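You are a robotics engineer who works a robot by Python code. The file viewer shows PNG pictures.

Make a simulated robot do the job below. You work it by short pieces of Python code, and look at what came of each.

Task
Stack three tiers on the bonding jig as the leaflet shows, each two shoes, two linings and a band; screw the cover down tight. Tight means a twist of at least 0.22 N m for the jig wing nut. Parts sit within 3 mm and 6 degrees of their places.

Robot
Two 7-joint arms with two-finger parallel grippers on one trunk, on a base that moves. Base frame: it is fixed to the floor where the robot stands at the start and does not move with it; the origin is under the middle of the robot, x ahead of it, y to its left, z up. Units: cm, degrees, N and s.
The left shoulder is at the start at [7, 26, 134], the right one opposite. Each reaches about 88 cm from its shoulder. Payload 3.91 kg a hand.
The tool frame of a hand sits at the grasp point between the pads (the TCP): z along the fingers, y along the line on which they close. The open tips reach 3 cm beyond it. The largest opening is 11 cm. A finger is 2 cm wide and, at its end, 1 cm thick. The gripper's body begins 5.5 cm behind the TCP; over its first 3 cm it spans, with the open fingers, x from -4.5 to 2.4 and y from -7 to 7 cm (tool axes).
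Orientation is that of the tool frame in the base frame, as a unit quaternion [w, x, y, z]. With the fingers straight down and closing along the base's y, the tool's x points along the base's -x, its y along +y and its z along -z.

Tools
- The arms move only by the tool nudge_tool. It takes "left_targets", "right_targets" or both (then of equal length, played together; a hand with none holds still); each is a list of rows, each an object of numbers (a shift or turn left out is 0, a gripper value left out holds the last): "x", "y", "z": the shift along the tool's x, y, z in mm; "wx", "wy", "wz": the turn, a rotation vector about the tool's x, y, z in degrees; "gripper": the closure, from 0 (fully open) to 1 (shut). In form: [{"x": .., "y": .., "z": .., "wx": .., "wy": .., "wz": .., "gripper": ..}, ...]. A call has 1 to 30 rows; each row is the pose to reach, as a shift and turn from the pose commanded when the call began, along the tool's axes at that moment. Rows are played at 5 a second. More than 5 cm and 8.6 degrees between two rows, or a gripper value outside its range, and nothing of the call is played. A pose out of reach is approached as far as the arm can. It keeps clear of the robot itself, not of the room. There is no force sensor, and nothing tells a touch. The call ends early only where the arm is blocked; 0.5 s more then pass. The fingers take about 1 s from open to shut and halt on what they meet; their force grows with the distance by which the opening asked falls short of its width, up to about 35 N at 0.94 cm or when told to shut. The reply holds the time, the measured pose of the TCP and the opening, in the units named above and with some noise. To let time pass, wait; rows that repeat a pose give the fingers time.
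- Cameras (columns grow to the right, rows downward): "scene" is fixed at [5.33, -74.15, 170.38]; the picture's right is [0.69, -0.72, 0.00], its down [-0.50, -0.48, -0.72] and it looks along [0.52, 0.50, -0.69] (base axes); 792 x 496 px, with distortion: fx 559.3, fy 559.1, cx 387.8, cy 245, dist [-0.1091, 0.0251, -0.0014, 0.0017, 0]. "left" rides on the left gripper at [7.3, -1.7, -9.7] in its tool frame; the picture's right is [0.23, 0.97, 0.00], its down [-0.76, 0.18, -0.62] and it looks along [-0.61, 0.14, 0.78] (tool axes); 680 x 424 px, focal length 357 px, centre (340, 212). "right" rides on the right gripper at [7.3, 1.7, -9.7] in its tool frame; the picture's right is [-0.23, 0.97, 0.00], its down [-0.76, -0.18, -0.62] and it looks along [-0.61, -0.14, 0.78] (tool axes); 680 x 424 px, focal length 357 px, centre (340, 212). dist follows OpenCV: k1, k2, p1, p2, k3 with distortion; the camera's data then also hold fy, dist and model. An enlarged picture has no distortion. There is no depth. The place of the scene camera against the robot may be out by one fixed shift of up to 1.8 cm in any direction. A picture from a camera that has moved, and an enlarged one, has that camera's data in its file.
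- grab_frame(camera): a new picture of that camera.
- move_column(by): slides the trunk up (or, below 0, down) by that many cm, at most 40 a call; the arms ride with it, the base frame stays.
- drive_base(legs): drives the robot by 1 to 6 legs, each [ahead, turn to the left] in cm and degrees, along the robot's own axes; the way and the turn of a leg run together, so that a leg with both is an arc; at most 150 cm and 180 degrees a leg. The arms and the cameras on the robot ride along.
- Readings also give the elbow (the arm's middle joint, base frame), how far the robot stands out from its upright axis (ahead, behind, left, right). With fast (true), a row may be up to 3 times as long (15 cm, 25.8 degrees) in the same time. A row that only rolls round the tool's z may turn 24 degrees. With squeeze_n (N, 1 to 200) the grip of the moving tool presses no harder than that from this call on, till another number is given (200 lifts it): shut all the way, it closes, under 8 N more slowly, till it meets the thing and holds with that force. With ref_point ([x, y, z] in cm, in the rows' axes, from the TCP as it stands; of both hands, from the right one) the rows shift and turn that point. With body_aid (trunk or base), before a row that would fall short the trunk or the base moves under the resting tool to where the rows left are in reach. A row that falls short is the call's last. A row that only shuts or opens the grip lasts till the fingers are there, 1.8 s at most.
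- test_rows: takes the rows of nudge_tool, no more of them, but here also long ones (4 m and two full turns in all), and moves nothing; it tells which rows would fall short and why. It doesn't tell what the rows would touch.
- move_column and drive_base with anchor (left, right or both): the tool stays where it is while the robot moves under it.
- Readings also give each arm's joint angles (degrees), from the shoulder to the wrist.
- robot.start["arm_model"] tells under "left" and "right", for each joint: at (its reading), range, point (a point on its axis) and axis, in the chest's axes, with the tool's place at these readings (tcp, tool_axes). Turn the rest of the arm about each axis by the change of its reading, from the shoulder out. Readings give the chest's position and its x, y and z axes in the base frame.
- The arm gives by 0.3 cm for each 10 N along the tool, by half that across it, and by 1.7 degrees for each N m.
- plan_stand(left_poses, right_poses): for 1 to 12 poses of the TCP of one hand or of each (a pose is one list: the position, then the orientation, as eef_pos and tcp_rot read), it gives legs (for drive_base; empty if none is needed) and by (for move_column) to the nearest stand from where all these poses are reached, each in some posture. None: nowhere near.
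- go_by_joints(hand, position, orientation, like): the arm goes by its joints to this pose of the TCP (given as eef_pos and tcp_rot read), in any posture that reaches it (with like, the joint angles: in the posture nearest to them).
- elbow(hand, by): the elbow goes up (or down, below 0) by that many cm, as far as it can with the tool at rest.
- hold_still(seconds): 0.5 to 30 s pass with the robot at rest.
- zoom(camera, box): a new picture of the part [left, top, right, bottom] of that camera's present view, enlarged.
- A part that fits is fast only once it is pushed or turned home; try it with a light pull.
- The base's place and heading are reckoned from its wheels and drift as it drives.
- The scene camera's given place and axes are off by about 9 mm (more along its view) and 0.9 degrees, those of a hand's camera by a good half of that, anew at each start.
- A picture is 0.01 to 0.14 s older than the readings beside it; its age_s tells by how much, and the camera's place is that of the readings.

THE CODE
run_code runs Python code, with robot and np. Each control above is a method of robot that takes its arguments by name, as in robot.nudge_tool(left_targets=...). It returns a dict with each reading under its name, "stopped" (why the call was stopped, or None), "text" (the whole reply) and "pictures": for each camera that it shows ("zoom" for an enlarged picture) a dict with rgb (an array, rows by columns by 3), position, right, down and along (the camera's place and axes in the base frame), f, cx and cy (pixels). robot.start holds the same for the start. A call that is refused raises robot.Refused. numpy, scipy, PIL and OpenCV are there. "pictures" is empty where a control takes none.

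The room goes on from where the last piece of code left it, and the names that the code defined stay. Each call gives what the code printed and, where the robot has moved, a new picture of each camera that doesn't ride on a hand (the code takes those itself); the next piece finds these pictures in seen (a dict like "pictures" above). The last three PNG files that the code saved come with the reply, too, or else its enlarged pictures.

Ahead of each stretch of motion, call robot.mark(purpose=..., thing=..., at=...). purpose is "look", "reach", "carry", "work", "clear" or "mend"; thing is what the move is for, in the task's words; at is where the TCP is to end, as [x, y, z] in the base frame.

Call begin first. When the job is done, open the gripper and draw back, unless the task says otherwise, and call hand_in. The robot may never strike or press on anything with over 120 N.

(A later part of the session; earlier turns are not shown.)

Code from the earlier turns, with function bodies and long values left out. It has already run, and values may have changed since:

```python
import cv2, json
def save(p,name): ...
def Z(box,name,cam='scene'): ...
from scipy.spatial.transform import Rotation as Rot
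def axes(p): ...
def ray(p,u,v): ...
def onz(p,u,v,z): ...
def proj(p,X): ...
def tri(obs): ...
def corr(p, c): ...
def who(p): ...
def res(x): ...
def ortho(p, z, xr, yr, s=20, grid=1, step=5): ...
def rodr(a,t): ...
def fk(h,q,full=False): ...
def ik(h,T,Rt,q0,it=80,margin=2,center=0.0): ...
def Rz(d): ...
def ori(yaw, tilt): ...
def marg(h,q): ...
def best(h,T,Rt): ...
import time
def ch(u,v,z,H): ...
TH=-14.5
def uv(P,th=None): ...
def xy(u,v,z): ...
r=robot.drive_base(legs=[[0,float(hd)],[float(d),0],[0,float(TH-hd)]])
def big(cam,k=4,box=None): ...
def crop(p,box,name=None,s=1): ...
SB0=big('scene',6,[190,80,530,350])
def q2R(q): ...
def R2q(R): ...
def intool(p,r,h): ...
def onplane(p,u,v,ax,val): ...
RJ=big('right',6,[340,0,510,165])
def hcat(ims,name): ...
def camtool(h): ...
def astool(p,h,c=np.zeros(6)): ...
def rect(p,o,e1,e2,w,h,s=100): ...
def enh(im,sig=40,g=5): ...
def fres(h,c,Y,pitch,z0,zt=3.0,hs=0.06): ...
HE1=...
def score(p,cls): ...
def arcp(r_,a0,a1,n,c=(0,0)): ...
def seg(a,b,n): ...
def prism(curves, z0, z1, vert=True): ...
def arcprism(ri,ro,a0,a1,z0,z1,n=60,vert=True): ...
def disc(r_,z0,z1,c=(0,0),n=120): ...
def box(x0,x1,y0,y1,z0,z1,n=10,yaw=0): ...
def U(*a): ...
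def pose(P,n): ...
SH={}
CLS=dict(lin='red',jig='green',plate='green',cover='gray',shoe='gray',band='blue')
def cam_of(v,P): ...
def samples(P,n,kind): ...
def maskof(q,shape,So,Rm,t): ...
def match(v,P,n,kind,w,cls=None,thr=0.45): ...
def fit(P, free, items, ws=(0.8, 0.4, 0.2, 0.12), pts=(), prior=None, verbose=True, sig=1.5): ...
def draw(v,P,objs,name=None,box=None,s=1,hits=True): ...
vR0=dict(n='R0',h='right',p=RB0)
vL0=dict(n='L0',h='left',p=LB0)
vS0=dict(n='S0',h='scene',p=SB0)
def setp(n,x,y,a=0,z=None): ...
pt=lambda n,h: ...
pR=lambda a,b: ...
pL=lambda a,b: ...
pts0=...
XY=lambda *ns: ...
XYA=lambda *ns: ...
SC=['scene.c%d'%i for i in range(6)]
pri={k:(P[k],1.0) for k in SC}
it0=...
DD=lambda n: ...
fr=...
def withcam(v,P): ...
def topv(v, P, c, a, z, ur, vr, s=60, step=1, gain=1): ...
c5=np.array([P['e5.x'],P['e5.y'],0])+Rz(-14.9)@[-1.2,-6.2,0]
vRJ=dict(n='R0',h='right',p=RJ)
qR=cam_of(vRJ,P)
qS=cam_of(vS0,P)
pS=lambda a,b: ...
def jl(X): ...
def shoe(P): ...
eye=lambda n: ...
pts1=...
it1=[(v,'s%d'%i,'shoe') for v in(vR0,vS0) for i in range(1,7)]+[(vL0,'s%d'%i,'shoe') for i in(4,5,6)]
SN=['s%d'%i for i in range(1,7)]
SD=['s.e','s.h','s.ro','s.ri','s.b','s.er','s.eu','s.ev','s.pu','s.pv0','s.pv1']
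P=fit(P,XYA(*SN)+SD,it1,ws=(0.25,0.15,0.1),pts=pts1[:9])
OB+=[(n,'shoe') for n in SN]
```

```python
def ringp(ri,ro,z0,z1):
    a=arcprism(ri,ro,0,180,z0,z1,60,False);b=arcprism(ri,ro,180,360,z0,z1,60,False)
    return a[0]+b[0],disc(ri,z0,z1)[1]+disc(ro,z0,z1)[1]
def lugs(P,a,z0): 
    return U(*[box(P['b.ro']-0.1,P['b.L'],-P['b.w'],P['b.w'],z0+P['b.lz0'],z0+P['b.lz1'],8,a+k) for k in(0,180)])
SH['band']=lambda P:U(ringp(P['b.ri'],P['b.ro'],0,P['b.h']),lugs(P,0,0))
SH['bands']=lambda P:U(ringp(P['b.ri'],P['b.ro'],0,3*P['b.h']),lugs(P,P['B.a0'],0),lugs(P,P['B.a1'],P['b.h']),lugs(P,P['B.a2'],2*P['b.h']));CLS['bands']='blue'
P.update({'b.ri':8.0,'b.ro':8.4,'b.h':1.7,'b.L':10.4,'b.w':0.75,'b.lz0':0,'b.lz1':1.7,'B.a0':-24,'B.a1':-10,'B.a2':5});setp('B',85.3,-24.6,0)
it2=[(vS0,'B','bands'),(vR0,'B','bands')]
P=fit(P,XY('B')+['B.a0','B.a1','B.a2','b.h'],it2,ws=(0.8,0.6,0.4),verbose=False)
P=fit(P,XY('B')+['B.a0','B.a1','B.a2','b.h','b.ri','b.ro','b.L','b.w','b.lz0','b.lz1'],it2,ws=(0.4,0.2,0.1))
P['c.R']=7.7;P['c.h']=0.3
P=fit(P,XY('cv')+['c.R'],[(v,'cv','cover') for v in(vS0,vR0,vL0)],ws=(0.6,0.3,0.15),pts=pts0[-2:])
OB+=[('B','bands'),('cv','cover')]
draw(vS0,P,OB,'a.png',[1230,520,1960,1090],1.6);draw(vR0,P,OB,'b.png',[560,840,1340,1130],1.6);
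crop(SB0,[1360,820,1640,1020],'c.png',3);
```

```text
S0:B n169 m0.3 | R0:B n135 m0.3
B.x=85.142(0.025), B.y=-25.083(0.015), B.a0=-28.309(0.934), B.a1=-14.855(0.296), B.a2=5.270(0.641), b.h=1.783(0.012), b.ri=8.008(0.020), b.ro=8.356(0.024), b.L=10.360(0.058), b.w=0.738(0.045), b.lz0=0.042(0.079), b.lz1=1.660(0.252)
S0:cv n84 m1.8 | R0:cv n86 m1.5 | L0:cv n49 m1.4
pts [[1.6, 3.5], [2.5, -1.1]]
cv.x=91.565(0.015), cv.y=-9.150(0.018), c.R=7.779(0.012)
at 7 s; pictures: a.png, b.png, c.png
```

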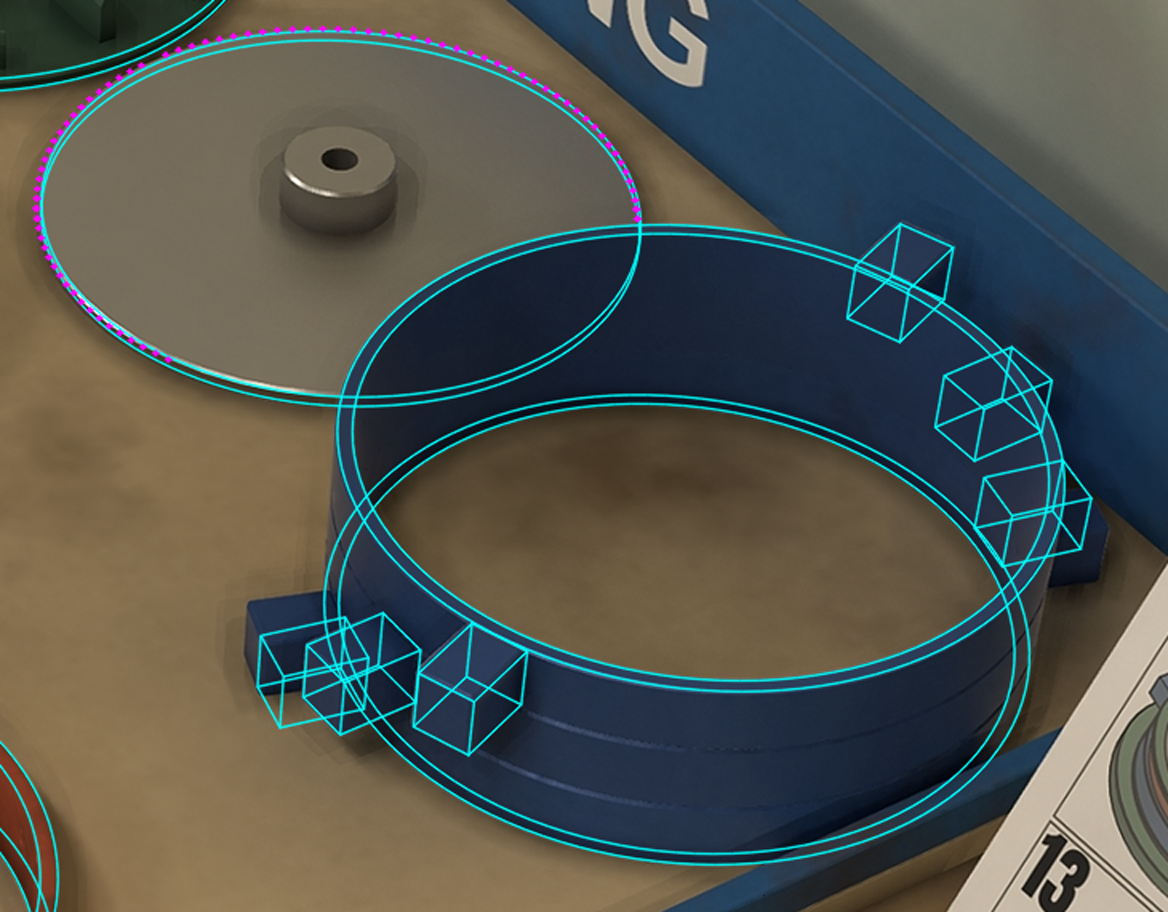

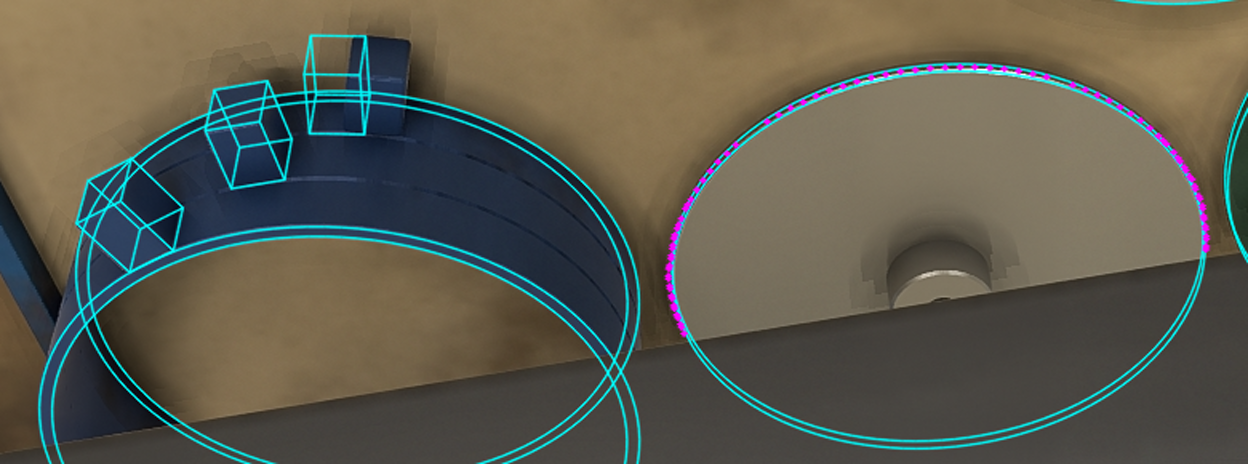

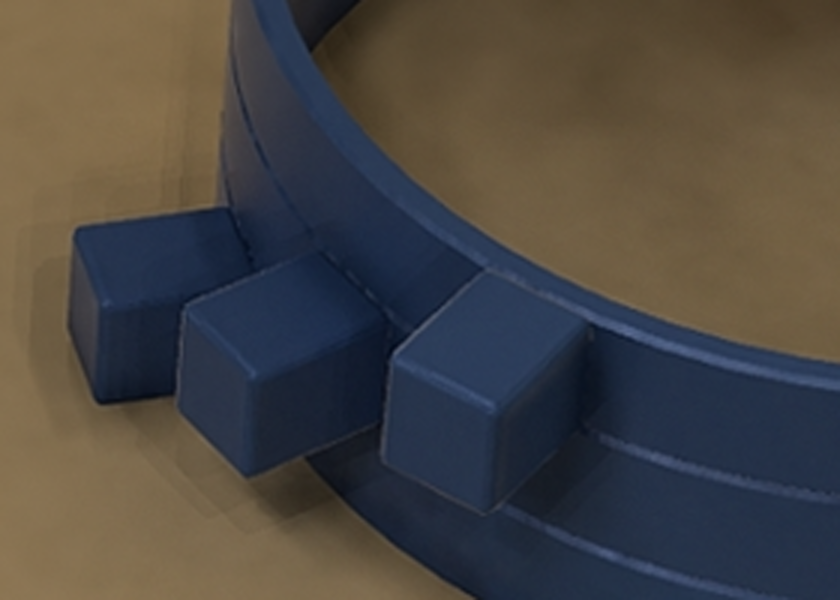

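```python
P['B.a0']=-35
def toolpose(p,h):
    t,A=camtool(h);Rm=axes(p).T@A;Uu,_,Vt=np.linalg.svd(Rm);Rm=Uu@Vt;return np.array(p['position'])-Rm@t,Rm
def yt(Rm):
    y=Rm[:,1];yaw=np.degrees(np.arctan2(y[0],-y[1]));E=Rz(-yaw)@Rm
    return yaw,np.degrees(np.arctan2(E[0,2],-E[2,2])),np.degrees(np.arcsin(y[2]))
def rdiff(A,B): return np.degrees(Rot.from_matrix(A@B.T).as_rotvec())
LOG=[];cmd={};GR={'left':0.0,'right':0.0};last=r
def meas(h):
    p=robot.grab_frame(camera=h)['pictures'][h];return toolpose(p,h)
for h in('left','right'):
    T,Rm=meas(h);cmd[h]=dict(T=T,R=Rm,yaw=TH+180+0.7);print(h,T,yt(Rm),np.array(r[h+'_eef_pos']))
def gapc(g): return float(np.clip(1-g/11,0,1))
def plan(h,wps,gap=None,v=4.4,w=8.0,vend=0.6,acc=1.6,blend=4.0,gwin=(0,0.7),start=None):
    # wps: (pos,yaw,tilt[,extra rotation matrix]); yaw unwrapped from the commanded one
    c=start or cmd[h];y0,t0,_=yt(c['R']);y0=y0+360*np.round((c['yaw']-y0)/360)
    N=[np.r_[c['T'],y0,t0,rdiff(c['R'],ori(y0,t0))]]+[np.r_[w_[0],w_[1],w_[2],w_[3] if len(w_)>3 else np.zeros(3)] for w_ in wps];N=np.array(N,float)
    sc=np.r_[1,1,1,np.full(5,v/w)];D=[N[0]]
    for i in range(1,len(N)-1):
        la=np.linalg.norm((N[i]-N[i-1])*sc);lb=np.linalg.norm((N[i+1]-N[i])*sc)
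        a=N[i]+(N[i-1]-N[i])*min(blend/max(la,1e-6),0.5);b=N[i]+(N[i+1]-N[i])*min(blend/max(lb,1e-6),0.5)
        D+=list(np.linspace(D[-1],a,40)[1:])+[(1-t)**2*a+2*t*(1-t)*N[i]+t*t*b for t in np.linspace(0,1,20)[1:]]
    D+=list(np.linspace(D[-1],N[-1],60)[1:]);D=np.array(D)
    Ro=lambda d:Rot.from_rotvec(np.radians(d[5:8])).as_matrix()@ori(d[3],d[4])
    RR=[Ro(d) for d in D];ds=np.array([max(np.linalg.norm(D[i+1,:3]-D[i,:3]),np.linalg.norm(rdiff(RR[i+1],RR[i]))*v/w,1e-9) for i in range(len(D)-1)]);S=np.r_[0,np.cumsum(ds)]
    ss=np.linspace(0,S[-1],400);sm=(ss[1:]+ss[:-1])/2;vv=np.minimum(v,np.minimum(np.sqrt(0.8**2+2*acc*sm),np.sqrt(vend**2+2*0.6*acc*(S[-1]-sm))))
    tt=np.r_[0,np.cumsum(np.diff(ss)/vv)];n=max(1,int(np.ceil(tt[-1])));sk=np.interp(np.arange(1,n+1)/n*tt[-1],tt,ss)
    out=[]
    for k,s_ in enumerate(sk):
        d=np.array([np.interp(s_,S,D[:,j]) for j in range(8)]);g=None
        if gap is not None:
            f_=np.clip(((k+1)/n-gwin[0])/max(gwin[1]-gwin[0],1e-6),0,1);g=GR[h]+(gapc(gap)-GR[h])*f_
        out.append((d[:3],Ro(d),d[3],g))
    return out
def torows(h,path):
    c=cmd[h];o=[]
    for T,Rm,_,g in path:
        d=c['R'].T@(T-c['T'])*10;w_=np.degrees(Rot.from_matrix(c['R'].T@Rm).as_rotvec())
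        row=dict(zip(('x','y','z','wx','wy','wz'),[round(float(a),3) for a in np.r_[d,w_]]))
        if g is not None:row['gripper']=round(float(g),4)
        o.append(row)
    return o
def report(h,r_):
    T,Rm=meas(h);c=cmd[h];Te=np.array(r_[h+'_eef_pos']);Re=q2R(r_[h+'_tcp_rot'])
    LOG.append((h,dict(c),T,Rm,Te,Re,r_))
    print(h,'t',r_['clock'],'stopped',r_['stopped'],'cmd',c['T'],'cam-cmd',T-c['T'],rdiff(Rm,c['R']),'eef-cmd',Te-c['T'],rdiff(Re,c['R']),'gap',r_[h+'_finger_gap'],'q',r_[h+'_joint angles'],'chestz',r_['chest position'][2])
def play(quiet=False,kw={},**paths):
    global last
    n=max(len(p) for p in paths.values());paths={h:list(p)+[p[-1]]*(n-len(p)) for h,p in paths.items()}
    k=int(np.ceil(n/30));m=int(np.ceil(n/k)) if k>1 else n
    for i in range(0,n,m):
        r_=robot.nudge_tool(**{h+'_targets':torows(h,p[i:i+m]) for h,p in paths.items()},**kw);last=r_
        for h,p in paths.items():
            T,Rm,y,g=p[i:i+m][-1];cmd[h]=dict(T=np.array(T),R=Rm,yaw=y)
            gs=[a[3] for a in p[i:i+m] if a[3] is not None]
            if gs:GR[h]=gs[-1]
        if r_['stopped']:
            print('STOPPED',r_['text'])
            for h in paths:
                T,Rm=meas(h);y=yt(Rm)[0];cmd[h]=dict(T=T,R=Rm,yaw=y+360*np.round((cmd[h]['yaw']-y)/360))
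            raise RuntimeError('stopped')
    if not quiet:
        for h in paths:report(h,r_)
    return r_
def test(h,path):
    idx=np.unique(np.linspace(0,len(path)-1,min(30,len(path))).round().astype(int))
    print(len(path),'rows:',robot.test_rows(**{h+'_targets':torows(h,[path[i] for i in idx])})['text'])
def grip(h,gap,**kw):
    c=cmd[h];return play(kw=kw,**{h:[(c['T'],c['R'],c['yaw'],gapc(gap))]})
A0=-14.9
def shoe_grasp(n,side,tilt=20):
    Rm,t=pose(P,n);yaw=P[n+'.a']+side;Rt=ori(yaw,tilt)
    return t+Rm@[6.44,0,1.88]-Rt[:,2]*(3-0.88/np.cos(np.radians(tilt))),yaw,tilt
T,yaw,tilt=shoe_grasp('s1',90);print(T,yaw)
path=plan('left',[(T+[0,0,7],yaw,tilt)],gap=4.4);test('left',path)
```

```text
left [ 79.98  33.53 122.66] (np.float64(166.32894471802774), np.float64(-0.0901023046310102), np.float64(-0.04604332222375675)) [ 80.09  33.54 122.65]
right [ 51.51   1.42 126.61] (np.float64(166.1470292613419), np.float64(-0.058259566885708436), np.float64(-0.013404702765319583)) [ 51.6    1.32 126.35]
[63.82 31.34 92.85] 75.04710976170196
15 rows: every row is in reach
at 7 s; pictures: scene
```

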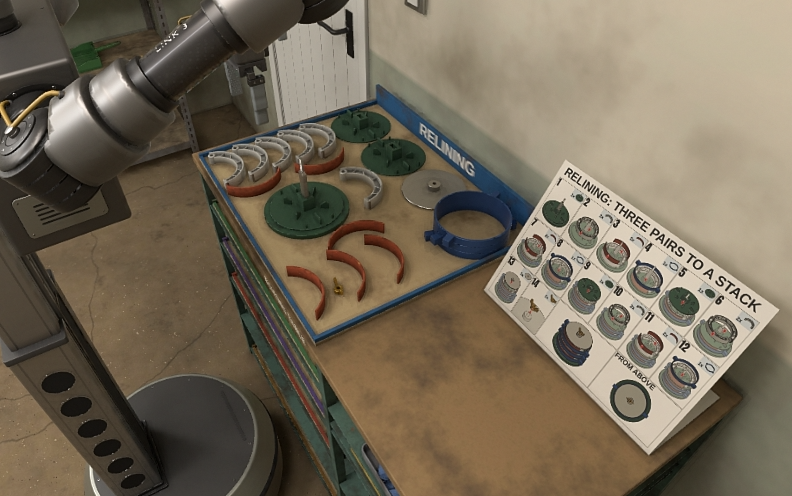

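```python
TL,yl,_=shoe_grasp('s1',90);TR,yr,_=shoe_grasp('s6',90)
pl=plan('left',[(TL+[0,0,6],yl,20)],gap=4.4);pr=plan('right',[(TR+[0,0,12],yr,20),(TR+[0,0,6],yr,20)],gap=4.4);test('right',pr)
robot.mark(purpose='reach',thing='shoe',at=list(TL+[0,0,6]))
play(left=pl,right=pr)
def shot(h,n,k=3,box=None):
    v=dict(n=n,h=h,p=big(h,k,box));VW[n]=v
    if h!='scene':
        v['T'],v['R']=toolpose(v['p'],h);v['piv']=v['T'];v['cmd']=dict(cmd[h]);v['gap']=last[h+'_finger_gap']
    return v
VW={'R0':vR0,'L0':vL0,'S0':vS0}
vL1=shot('left','L1',3,[0,0,680,320]);vR1=shot('right','R1',3,[0,0,680,320]);fit.M=[]
draw(vL1,P,OB,'a.png',s=0.7);draw(vR1,P,OB,'b.png',s=0.7);
```

```text
16 rows: every row is in reach
left t 10.8 stopped None cmd [63.82 31.34 98.85] cam-cmd [-0.03 -0.03  0.01] [ 0.05 -0.08  0.04] eef-cmd [-0.07 -0.07  0.04] [ 0.13 -0.06 -0.24] gap 4.39 q [101.1, 12.0, -131.2, 117.8, -70.3, -3.9, 99.7] chestz 133.82
right t 10.8 stopped None cmd [82.4   1.61 98.85] cam-cmd [ 0.01 -0.17  0.  ] [ 0.14 -0.16  0.02] eef-cmd [ 0.06  0.02 -0.13] [ 0.12 -0.03  0.17] gap 4.49 q [85.6, -7.9, -120.2, 30.5, -52.6, 36.1, -127.0] chestz 133.82
at 11 s; pictures: scene, a.png, b.png
```

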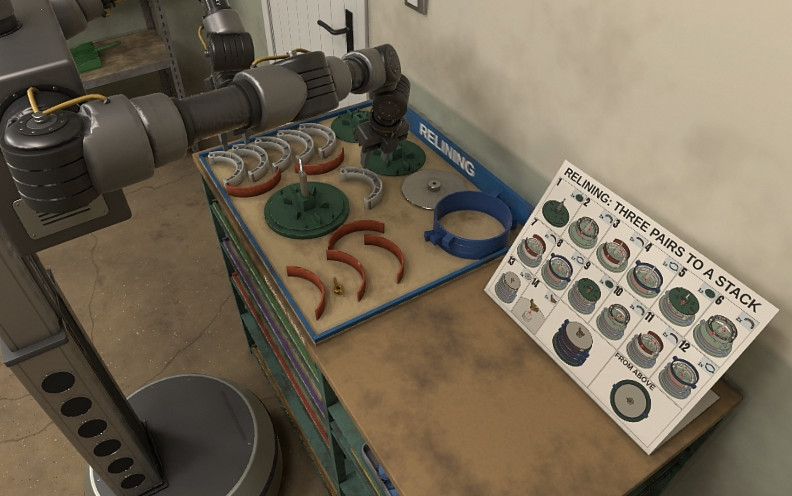

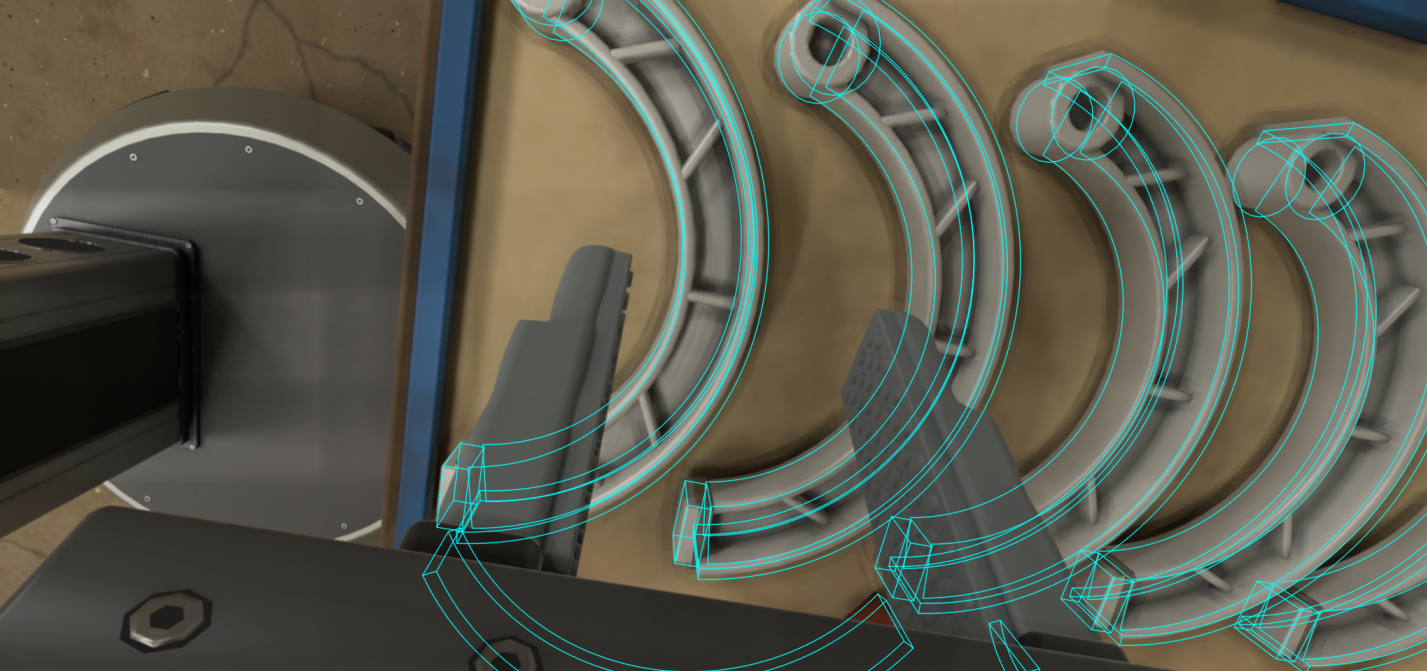

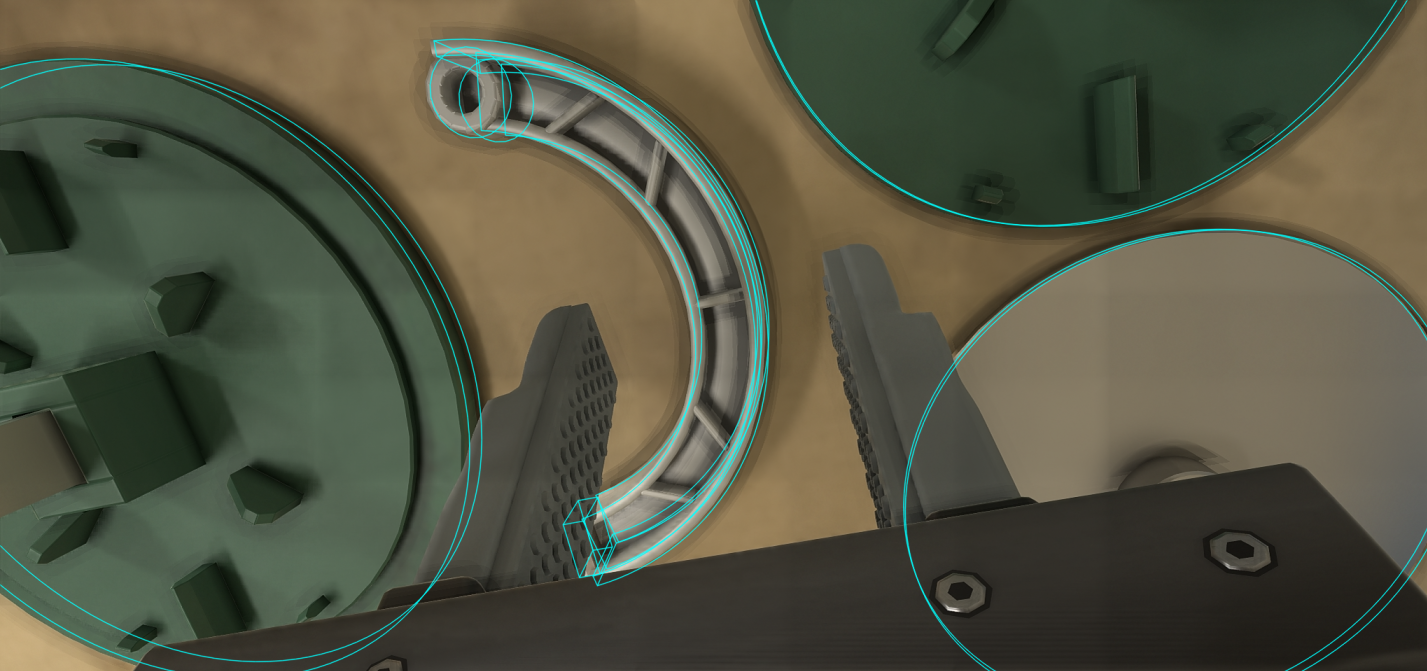

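```python
def gripmask(v,held=None):
    h=v['h'];q=astool({k:v['p'][k] for k in('f','cx','cy')},h,HE1[h]);g=v['gap']/2;So=[]
    for s_ in(1,-1):
        So+=box(-1.15,1.15,s_*(g-0.15),s_*(g+1.15),-0.5,3.15,2)[0]+box(-1.15,1.15,s_*(g-0.15),s_*(g+1.65),-5.5,0.8,2)[0]
    So+=box(-4.5,2.55,-5.7,5.7,-8.3,-5.2,2)[0]
    m=maskof(q,v['p']['rgb'].shape[:2],So,np.eye(3),np.zeros(3));m[v['p']['rgb'].sum(2)==0]=1
    v['occ']=cv2.dilate(m,np.ones((7,7),np.uint8));return v
def occlude(v,P,objs,d=9):
    q=cam_of(v,P);m=np.zeros(v['p']['rgb'].shape[:2],np.uint8)
    for n,k in objs:m|=maskof(q,m.shape,SH[k](P)[0],*pose(P,n))
    w=dict(v);w['occ']=v.get('occ',0)|cv2.dilate(m,np.ones((d,d),np.uint8));return w
vR0['gap']=vL0['gap']=11
for v in(vR0,vL0,vL1,vR1):
    gripmask(v);v['T'],v['R']=toolpose(v['p'],v['h']);v['piv']=v['T']
def addD(n,sp=0.05,sr=0.08):
    for i in range(6):P['%s.d%d'%(n,i)]=0;pri['%s.d%d'%(n,i)]=(0,sp if i<3 else sr)
for n in('R0','L0','R1','L1'):addD(n)
HC=['%s.c%d'%(h,i) for h in('left','right') for i in range(6)]
for h in('left','right'):
    for i in range(6):pri['%s.c%d'%(h,i)]=(HE1[h][i],[0.06,0.06,0.12,0.1,0.1,0.08][i])
pri['s.e']=(0.5,0.1)
it3=[(vL1,'s%d'%i,'shoe') for i in(1,2,3,4)]+[(vR1,'s6','shoe'),(vR1,'J','jig'),(vR1,'pB','plate')]
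ALL=it0+it1+it2+it3
LN=['l%d'%i for i in range(1,7)]
fr=SC+HC+DD('L0')+DD('R0')+DD('L1')+DD('R1')+XY('J','nut','cv','pA','pB','B')+XYA(*LN)+XYA(*SN)+['zf','tip.h','nut.h','c.hb','l.ri','l.ro','l.b','l.h','j.R','j.hb','p.R','p.h','B.a0','B.a1','B.a2','b.h','b.ri','b.ro']+SD
t0=time.time();P=fit(P,fr,ALL,ws=(0.25,0.12),pts=pts1,prior=pri);print(time.time()-t0)
draw(vL1,P,OB,'a.png',[600,0,2040,900],s=0.9);draw(vR1,P,OB,'b.png',[0,0,1500,950],s=0.9);
```

```text
R0:l1 n152 m0.2 | R0:l2 n167 m0.2 | R0:l3 n144 m0.2 | R0:l4 n159 m0.2 | R0:l5 n82 m0.1 | R0:l6 n31 m0.1 | S0:l1 n148 m0.2 | S0:l2 n150 m0.2 | S0:l3 n152 m0.1 | S0:l4 n126 m0.2 | S0:l5 n144 m0.3 | S0:l6 n132 m0.3 | L0:l6 n76 m0.4 | R0:J n100 m0.3 | S0:J n114 m0.1 | L0:pA n162 m0.3 | S0:pA n113 m0.3 | L0:pB n79 m0.3 | S0:pB n136 m0.2 | R0:pB n27 m0.3 | R0:s1 n0 m0.0 | R0:s2 n74 m0.3 | R0:s3 n115 m0.4 | R0:s4 n113 m0.4 | R0:s5 n50 m0.3 | R0:s6 n140 m0.2 | S0:s1 n115 m0.5 | S0:s2 n100 m0.4 | S0:s3 n99 m0.4 | S0:s4 n97 m0.5 | S0:s5 n95 m0.6 | S0:s6 n136 m0.6 | L0:s4 n99 m0.4 | L0:s5 n155 m0.3 | L0:s6 n79 m0.2 | S0:B n210 m0.2 | R0:B n124 m0.3 | L1:s1 n75 m0.4 | L1:s2 n85 m0.3 | L1:s3 n101 m0.3 | L1:s4 n82 m0.3 | R1:s6 n127 m0.2 | R1:J n35 m0.4 | R1:pB n73 m0.4
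pts [[0.4, 0.7], [5.0, 1.3], [0.1, 4.5], [1.2, -0.9], [-0.4, 0.8], [-0.1, 2.4], [-1.5, -1.0], [1.1, -2.4], [-0.5, 2.4], [-2.2, 2.2], [0.1, 0.8], [-0.1, -0.4], [0.3, -0.2], [0.0, -0.1], [0.1, -0.0]]
scene.c0=1.517(0.135), scene.c1=-0.931(0.110), scene.c2=-0.756(0.147), scene.c3=0.478(0.038), scene.c4=-0.104(0.051), scene.c5=-0.202(0.043), left.c0=-0.570(0.041), left.c1=0.152(0.045), left.c2=0.503(0.075), left.c3=-0.124(0.070), left.c4=0.030(0.063), left.c5=-0.118(0.059), right.c0=-0.032(0.042), right.c1=0.348(0.046), right.c2=-0.369(0.073), right.c3=-0.089(0.064), right.c4=0.075(0.060), right.c5=0.122(0.058), L0.d0=0.009(0.044), L0.d1=-0.017(0.044), L0.d2=0.010(0.042), L0.d3=-0.014(0.065), L0.d4=-0.019(0.068), L0.d5=-0.033(0.062), R0.d0=-0.010(0.046), R0.d1=0.009(0.045), R0.d2=0.006(0.040), R0.d3=0.012(0.059), R0.d4=-0.001(0.064), R0.d5=0.023(0.056), L1.d0=0.009(0.043), L1.d1=-0.009(0.043), L1.d2=0.013(0.041), L1.d3=0.001(0.076), L1.d4=0.002(0.068), L1.d5=-0.044(0.066), R1.d0=-0.010(0.045), R1.d1=0.018(0.043), R1.d2=-0.031(0.041), R1.d3=0.019(0.077), R1.d4=-0.009(0.065), R1.d5=0.071(0.060), J.x=65.010(0.042), J.y=6.974(0.038), nut.x=53.187(0.073), nut.y=-16.762(0.075), cv.x=91.370(0.088), cv.y=-8.973(0.086), pA.x=99.088(0.057), pA.y=24.401(0.047), pB.x=94.560(0.052), pB.y=7.566(0.045), B.x=85.081(0.064), B.y=-24.925(0.061), l1.x=43.630(0.055), l1.y=-11.745(0.054), l1.a=-14.729(0.120), l2.x=52.344(0.054), l2.y=-14.035(0.052), l2.a=-14.733(0.124), l3.x=61.056(0.055), l3.y=-16.331(0.052), l3.a=-14.781(0.152), l4.x=64.414(0.051), l4.y=-13.021(0.051), l4.a=75.935(0.149), l5.x=63.329(0.044), l5.y=27.220(0.042), l5.a=-104.784(0.313), l6.x=80.295(0.046), l6.y=22.436(0.042), l6.a=-105.200(0.151), s1.x=57.659(0.044), s1.y=33.717(0.044), s1.a=-14.792(0.408), s2.x=63.861(0.042), s2.y=32.099(0.040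), s2.a=-14.683(0.325), s3.x=70.060(0.042), s3.y=30.471(0.039), s3.a=-14.575(0.305), s4.x=76.262(0.043), s4.y=28.851(0.039), s4.a=-14.739(0.303), s5.x=82.453(0.046), s5.y=27.219(0.040), s5.a=-14.675(0.262), s6.x=76.256(0.045), s6.y=4.007(0.039), s6.a=-14.499(0.300), zf=89.050(0.082), tip.h=14.517(0.072), nut.h=0.929(0.092), c.hb=1.747(0.081), l.ri=7.468(0.018), l.ro=7.864(0.018), l.b=62.026(0.134), l.h=2.651(0.016), j.R=9.792(0.014), j.hb=0.997(0.030), p.R=8.379(0.012), p.h=0.181(0.026), B.a0=-34.705(0.170), B.a1=-14.784(0.277), B.a2=5.208(0.449), b.h=1.760(0.015), b.ri=7.959(0.026), b.ro=8.353(0.024), s.e=0.468(0.016), s.h=2.727(0.018), s.ro=7.406(0.012), s.ri=5.444(0.011), s.b=82.225(0.286), s.er=0.999(0.017), s.eu=1.325(0.036), s.ev=6.164(0.016), s.pu=0.337(0.032), s.pv0=5.428(0.022), s.pv1=7.224(0.028)
11.496755123138428
at 11 s; pictures: a.png, b.png
```

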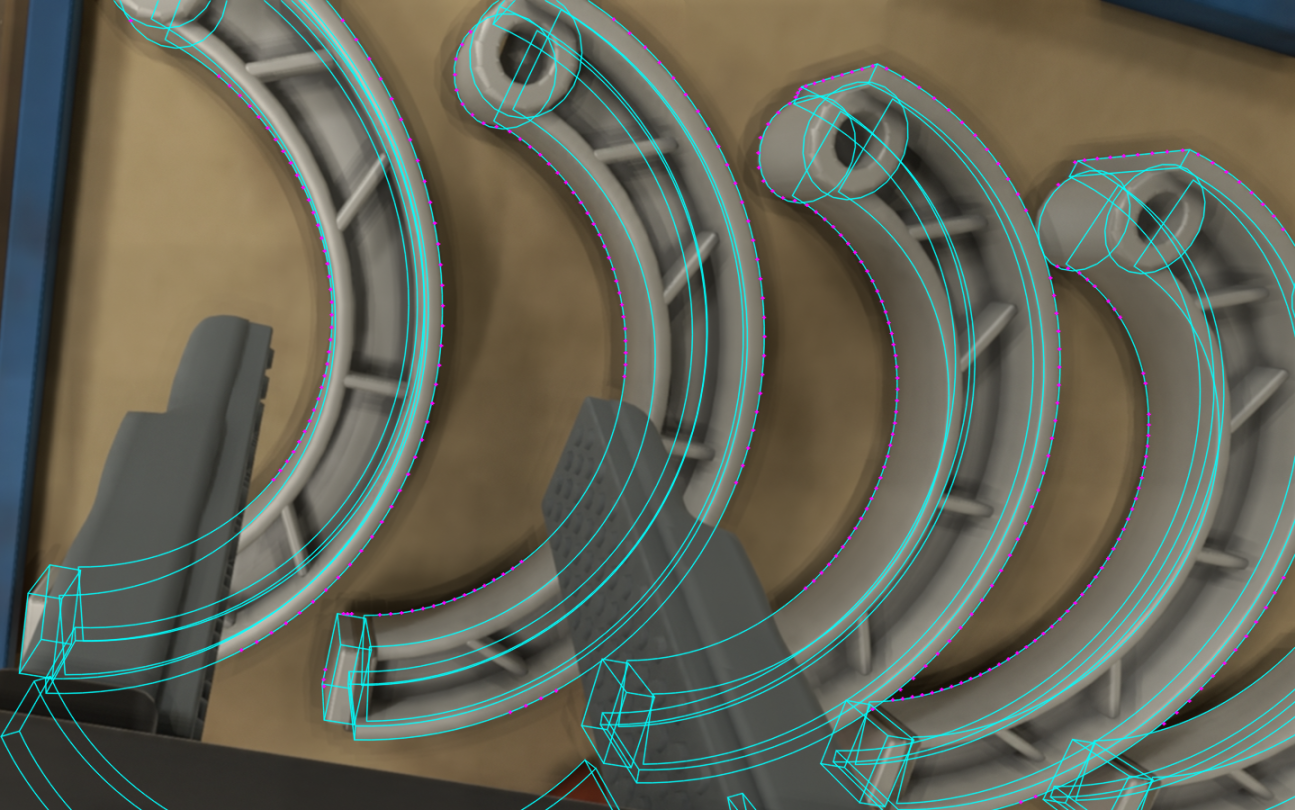

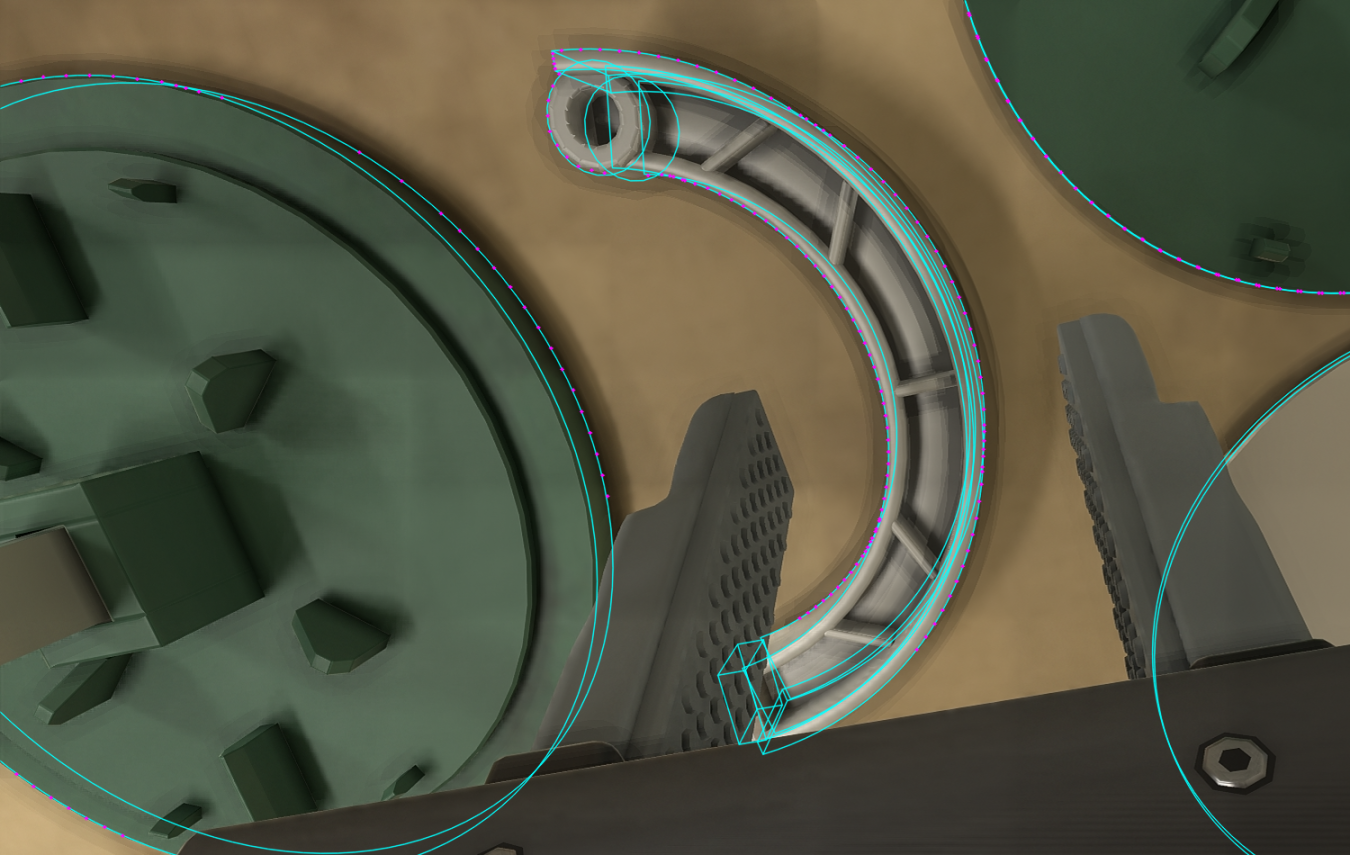

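```python
A0=-14.75;P['J.a']=A0
def sync(h):
    T,Rm=meas(h);y=yt(Rm)[0];cmd[h]=dict(T=T,R=Rm,yaw=y+360*np.round((cmd[h]['yaw']-y)/360))
sync('left');T,yaw,tilt=shoe_grasp('s1',90)
robot.mark(purpose='reach',thing='shoe',at=list(T))
play(left=plan('left',[(T,yaw,tilt)]))
grip('left',0)
v=gripmask(shot('left','L2',3,[100,0,560,280]))
P2=dict(P);P2['s1.z']=P['zf'];P2['s1.rx']=P2['s1.ry']=0
P2=fit(P2,XYA('s1'),[(v,'s1','shoe')],ws=(0.3,0.15,0.1));print([round(P['s1.'+k],3) for k in 'xya'])
draw(v,P2,[('s1','shoe')],'a.png',s=0.8);
```

```text
left t 12.1 stopped None cmd [63.71 31.39 92.87] cam-cmd [-0.07  0.05  0.08] [ 0.11 -0.05 -0.19] eef-cmd [-0.25  0.04  0.13] [ 0.06  0.03 -0.39] gap 4.39 q [93.0, 11.0, -133.7, 111.2, -68.4, -9.5, 97.0] chestz 133.82
left t 13.3 stopped None cmd [63.71 31.39 92.87] cam-cmd [-0.04  0.07  0.04] [ 0.1  -0.   -0.19] eef-cmd [-0.22  0.06  0.09] [ 0.06  0.03 -0.39] gap 2.31 q [93.0, 11.0, -133.7, 111.0, -68.4, -9.5, 96.8] chestz 133.82
L2:s1 n33 m6.6
s1.x=57.799(0.057), s1.y=33.810(0.025), s1.a=-22.210(7.409)
[np.float64(57.659), np.float64(33.717), np.float64(-14.792)]
at 13 s; pictures: scene, a.png
```

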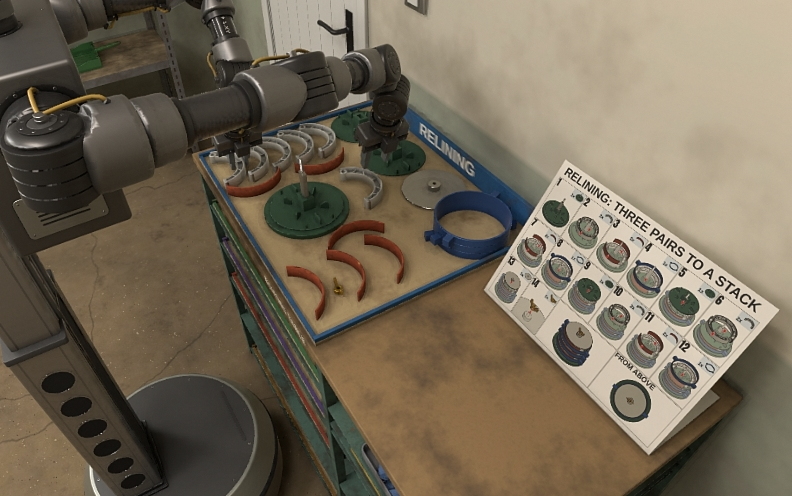

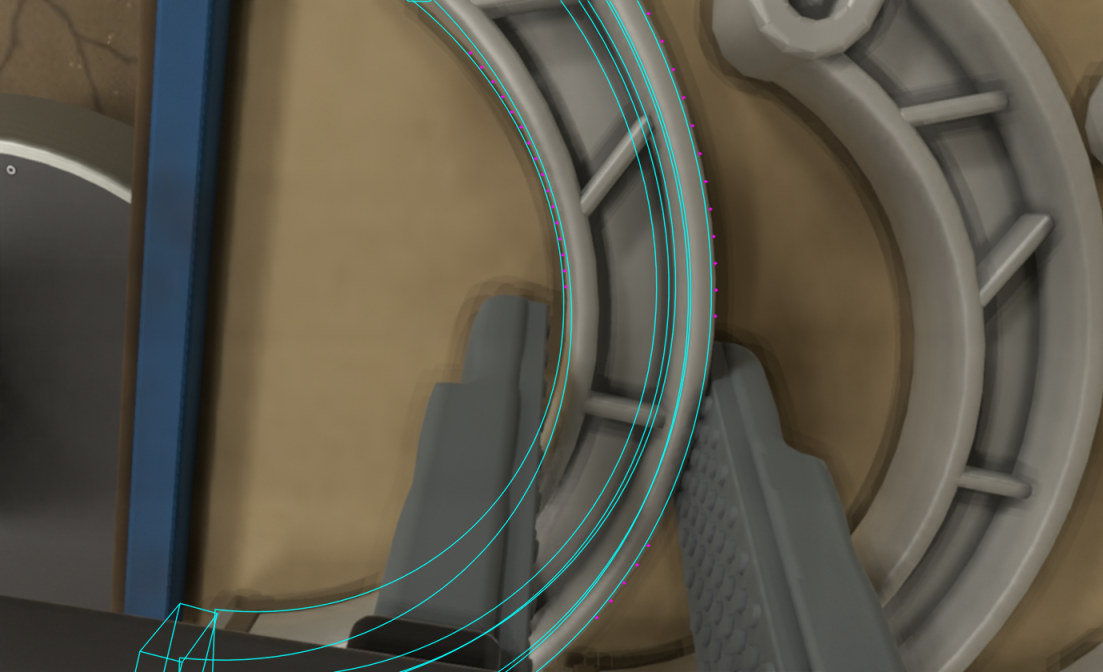

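```python
vS=shot('scene','S1',6,[195,125,300,200]);fit.M=[]
a=draw(vS,P,[('s1','shoe')],s=1.6);b=cv2.resize(vS['p']['rgb'],None,fx=1.6,fy=1.6,interpolation=cv2.INTER_CUBIC);save(a,'a.png');save(b,'b.png')
draw(v,P,[('s1','shoe'),('s2','shoe')],'c.png',s=0.9);
```

```text
at 13 s; pictures: a.png, b.png, c.png
```

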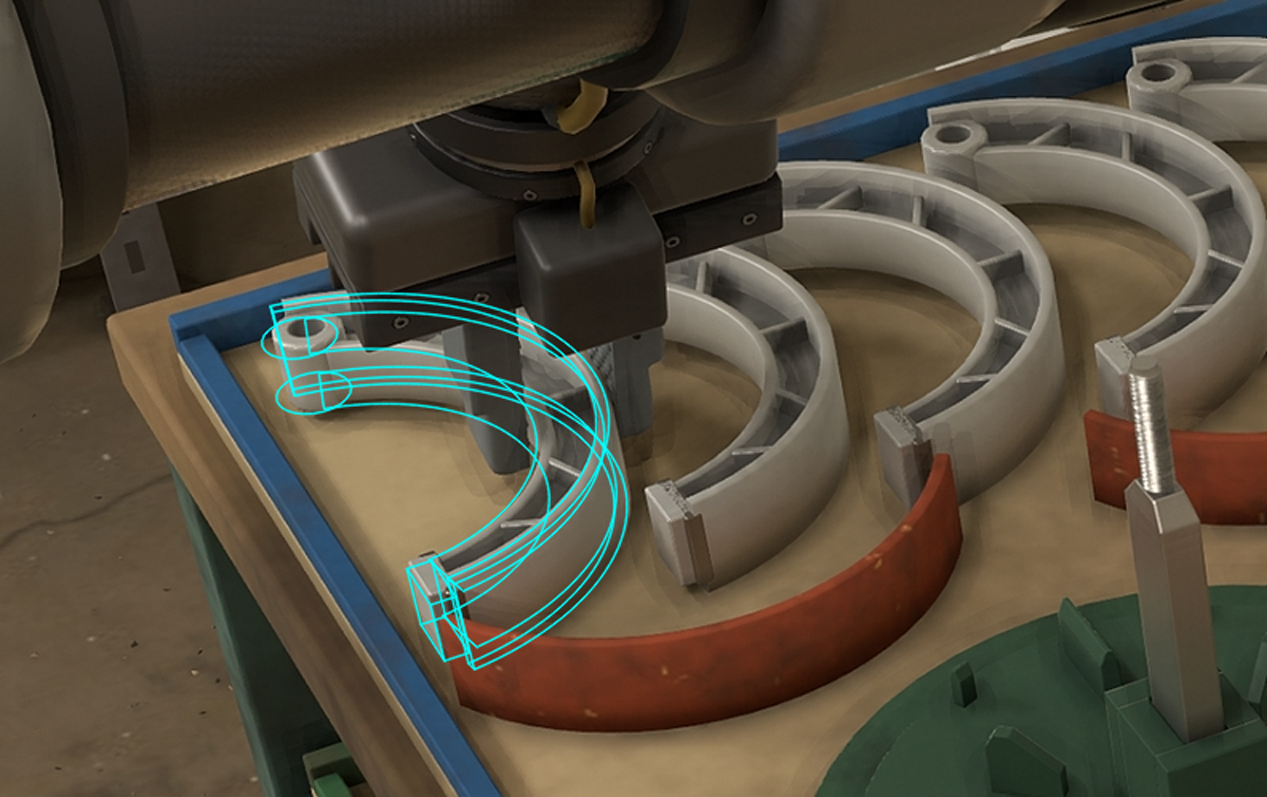

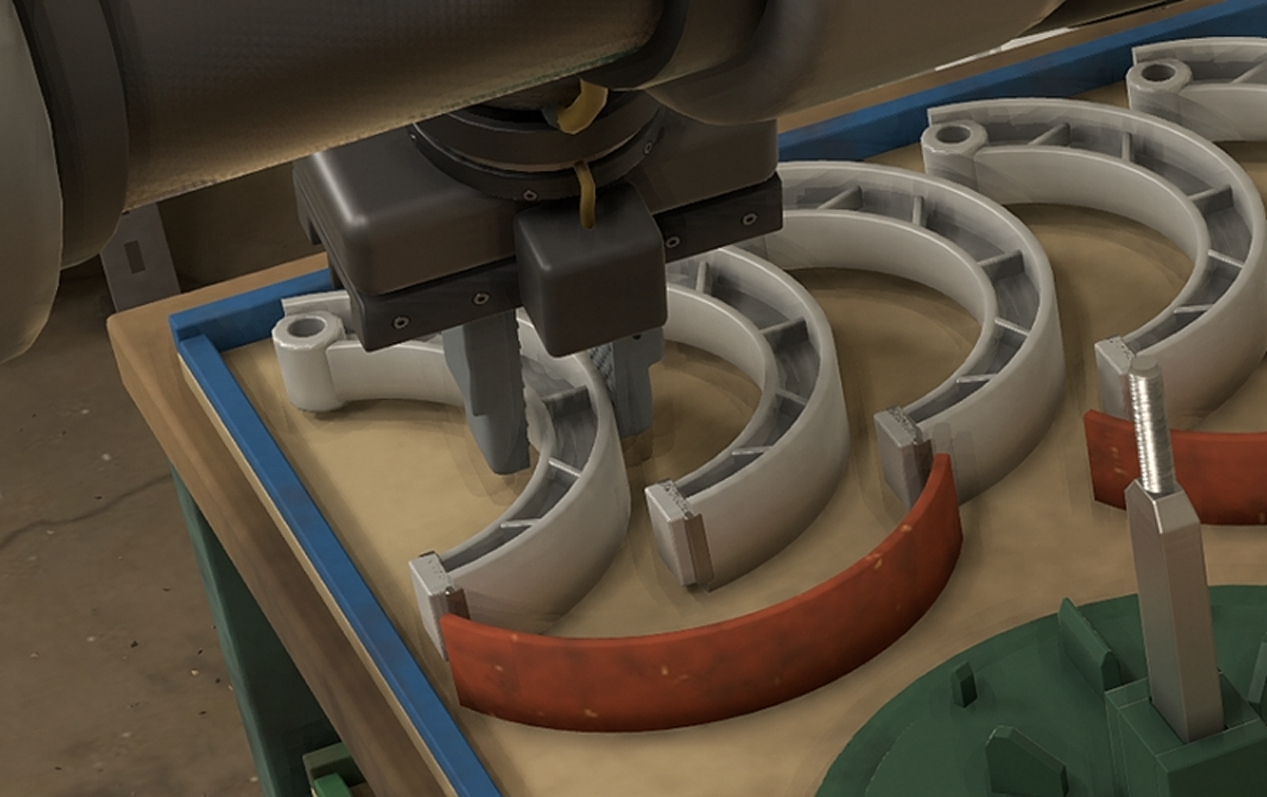

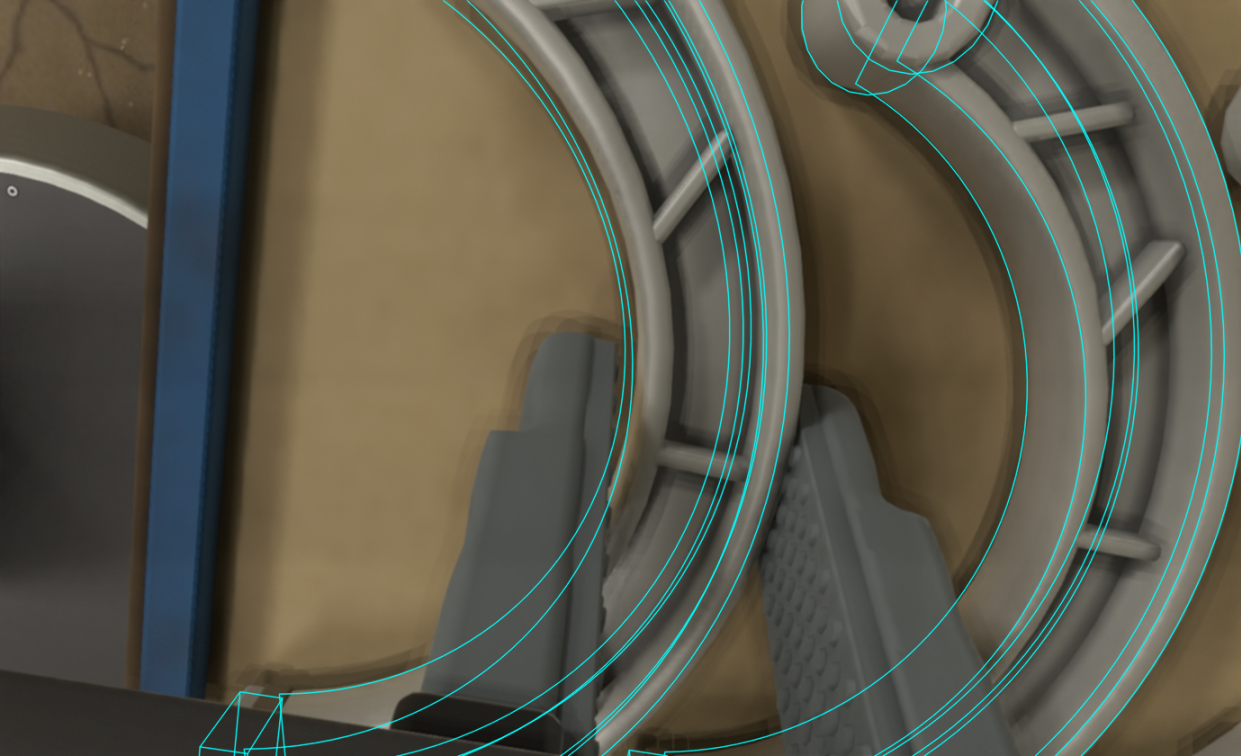

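```python
def gripsolid(g):
    g=g/2;So=[]
    for s_ in(1,-1):
        So+=box(-1.15,1.15,s_*(g-0.15),s_*(g+1.15),-0.5,3.15,2)[0]+box(-1.15,1.15,s_*(g-0.15),s_*(g+1.65),-5.5,0.8,2)[0]
    return So+box(-2.6,2.55,-5.7,5.7,-12,-5.2,2)[0]+box(-4.7,0,-2,2,-10,-5.4,2)[0]+disc(4.5,-25,-11,n=16)[0]
def addhands(v,hands):
    q=cam_of(v,P);m=np.zeros(v['p']['rgb'].shape[:2],np.uint8);m[v['p']['rgb'].sum(2)==0]=1
    for h in hands:
        T,Rm=meas(h);m|=maskof(q,m.shape,gripsolid(last[h+'_finger_gap']),Rm,T)
    v['occ']=v.get('occ',0)|cv2.dilate(m,np.ones((5,5),np.uint8));return v
addhands(vS,['left'])
P6=lambda n:[n+s_ for s_ in('.x','.y','.z','.a','.rx','.ry')]
def lift6(P,n):
    Q=dict(P);Q.setdefault(n+'.z',Q['zf']);Q.setdefault(n+'.rx',0);Q.setdefault(n+'.ry',0);return Q
P2=lift6(P,'s1');P2['s1.x']+=0.2
P2=fit(P2,P6('s1'),[(v,'s1','shoe'),(occlude(vS,P,[('l5','lin')]),'s1','shoe')],ws=(0.3,0.15,0.1));print([round(P['s1.'+k],3) for k in 'xya'])
fit.M=[((vS,)+it[1:],m) if it[0]['n']=='S1' else (it,m) for it,m in fit.M]
draw(v,P2,[('s1','shoe')],'a.png',s=0.8);draw(vS,P2,[('s1','shoe')],'b.png',[130,140,450,450],s=3);
```

```text
L2:s1 n32 m0.3 | S1:s1 n70 m0.7
s1.x=57.845(0.013), s1.y=33.803(0.018), s1.z=89.086(0.036), s1.a=-15.998(0.318), s1.rx=0.211(0.365), s1.ry=0.753(0.580)
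[np.float64(57.659), np.float64(33.717), np.float64(-14.792)]
at 13 s; pictures: a.png, b.png
```

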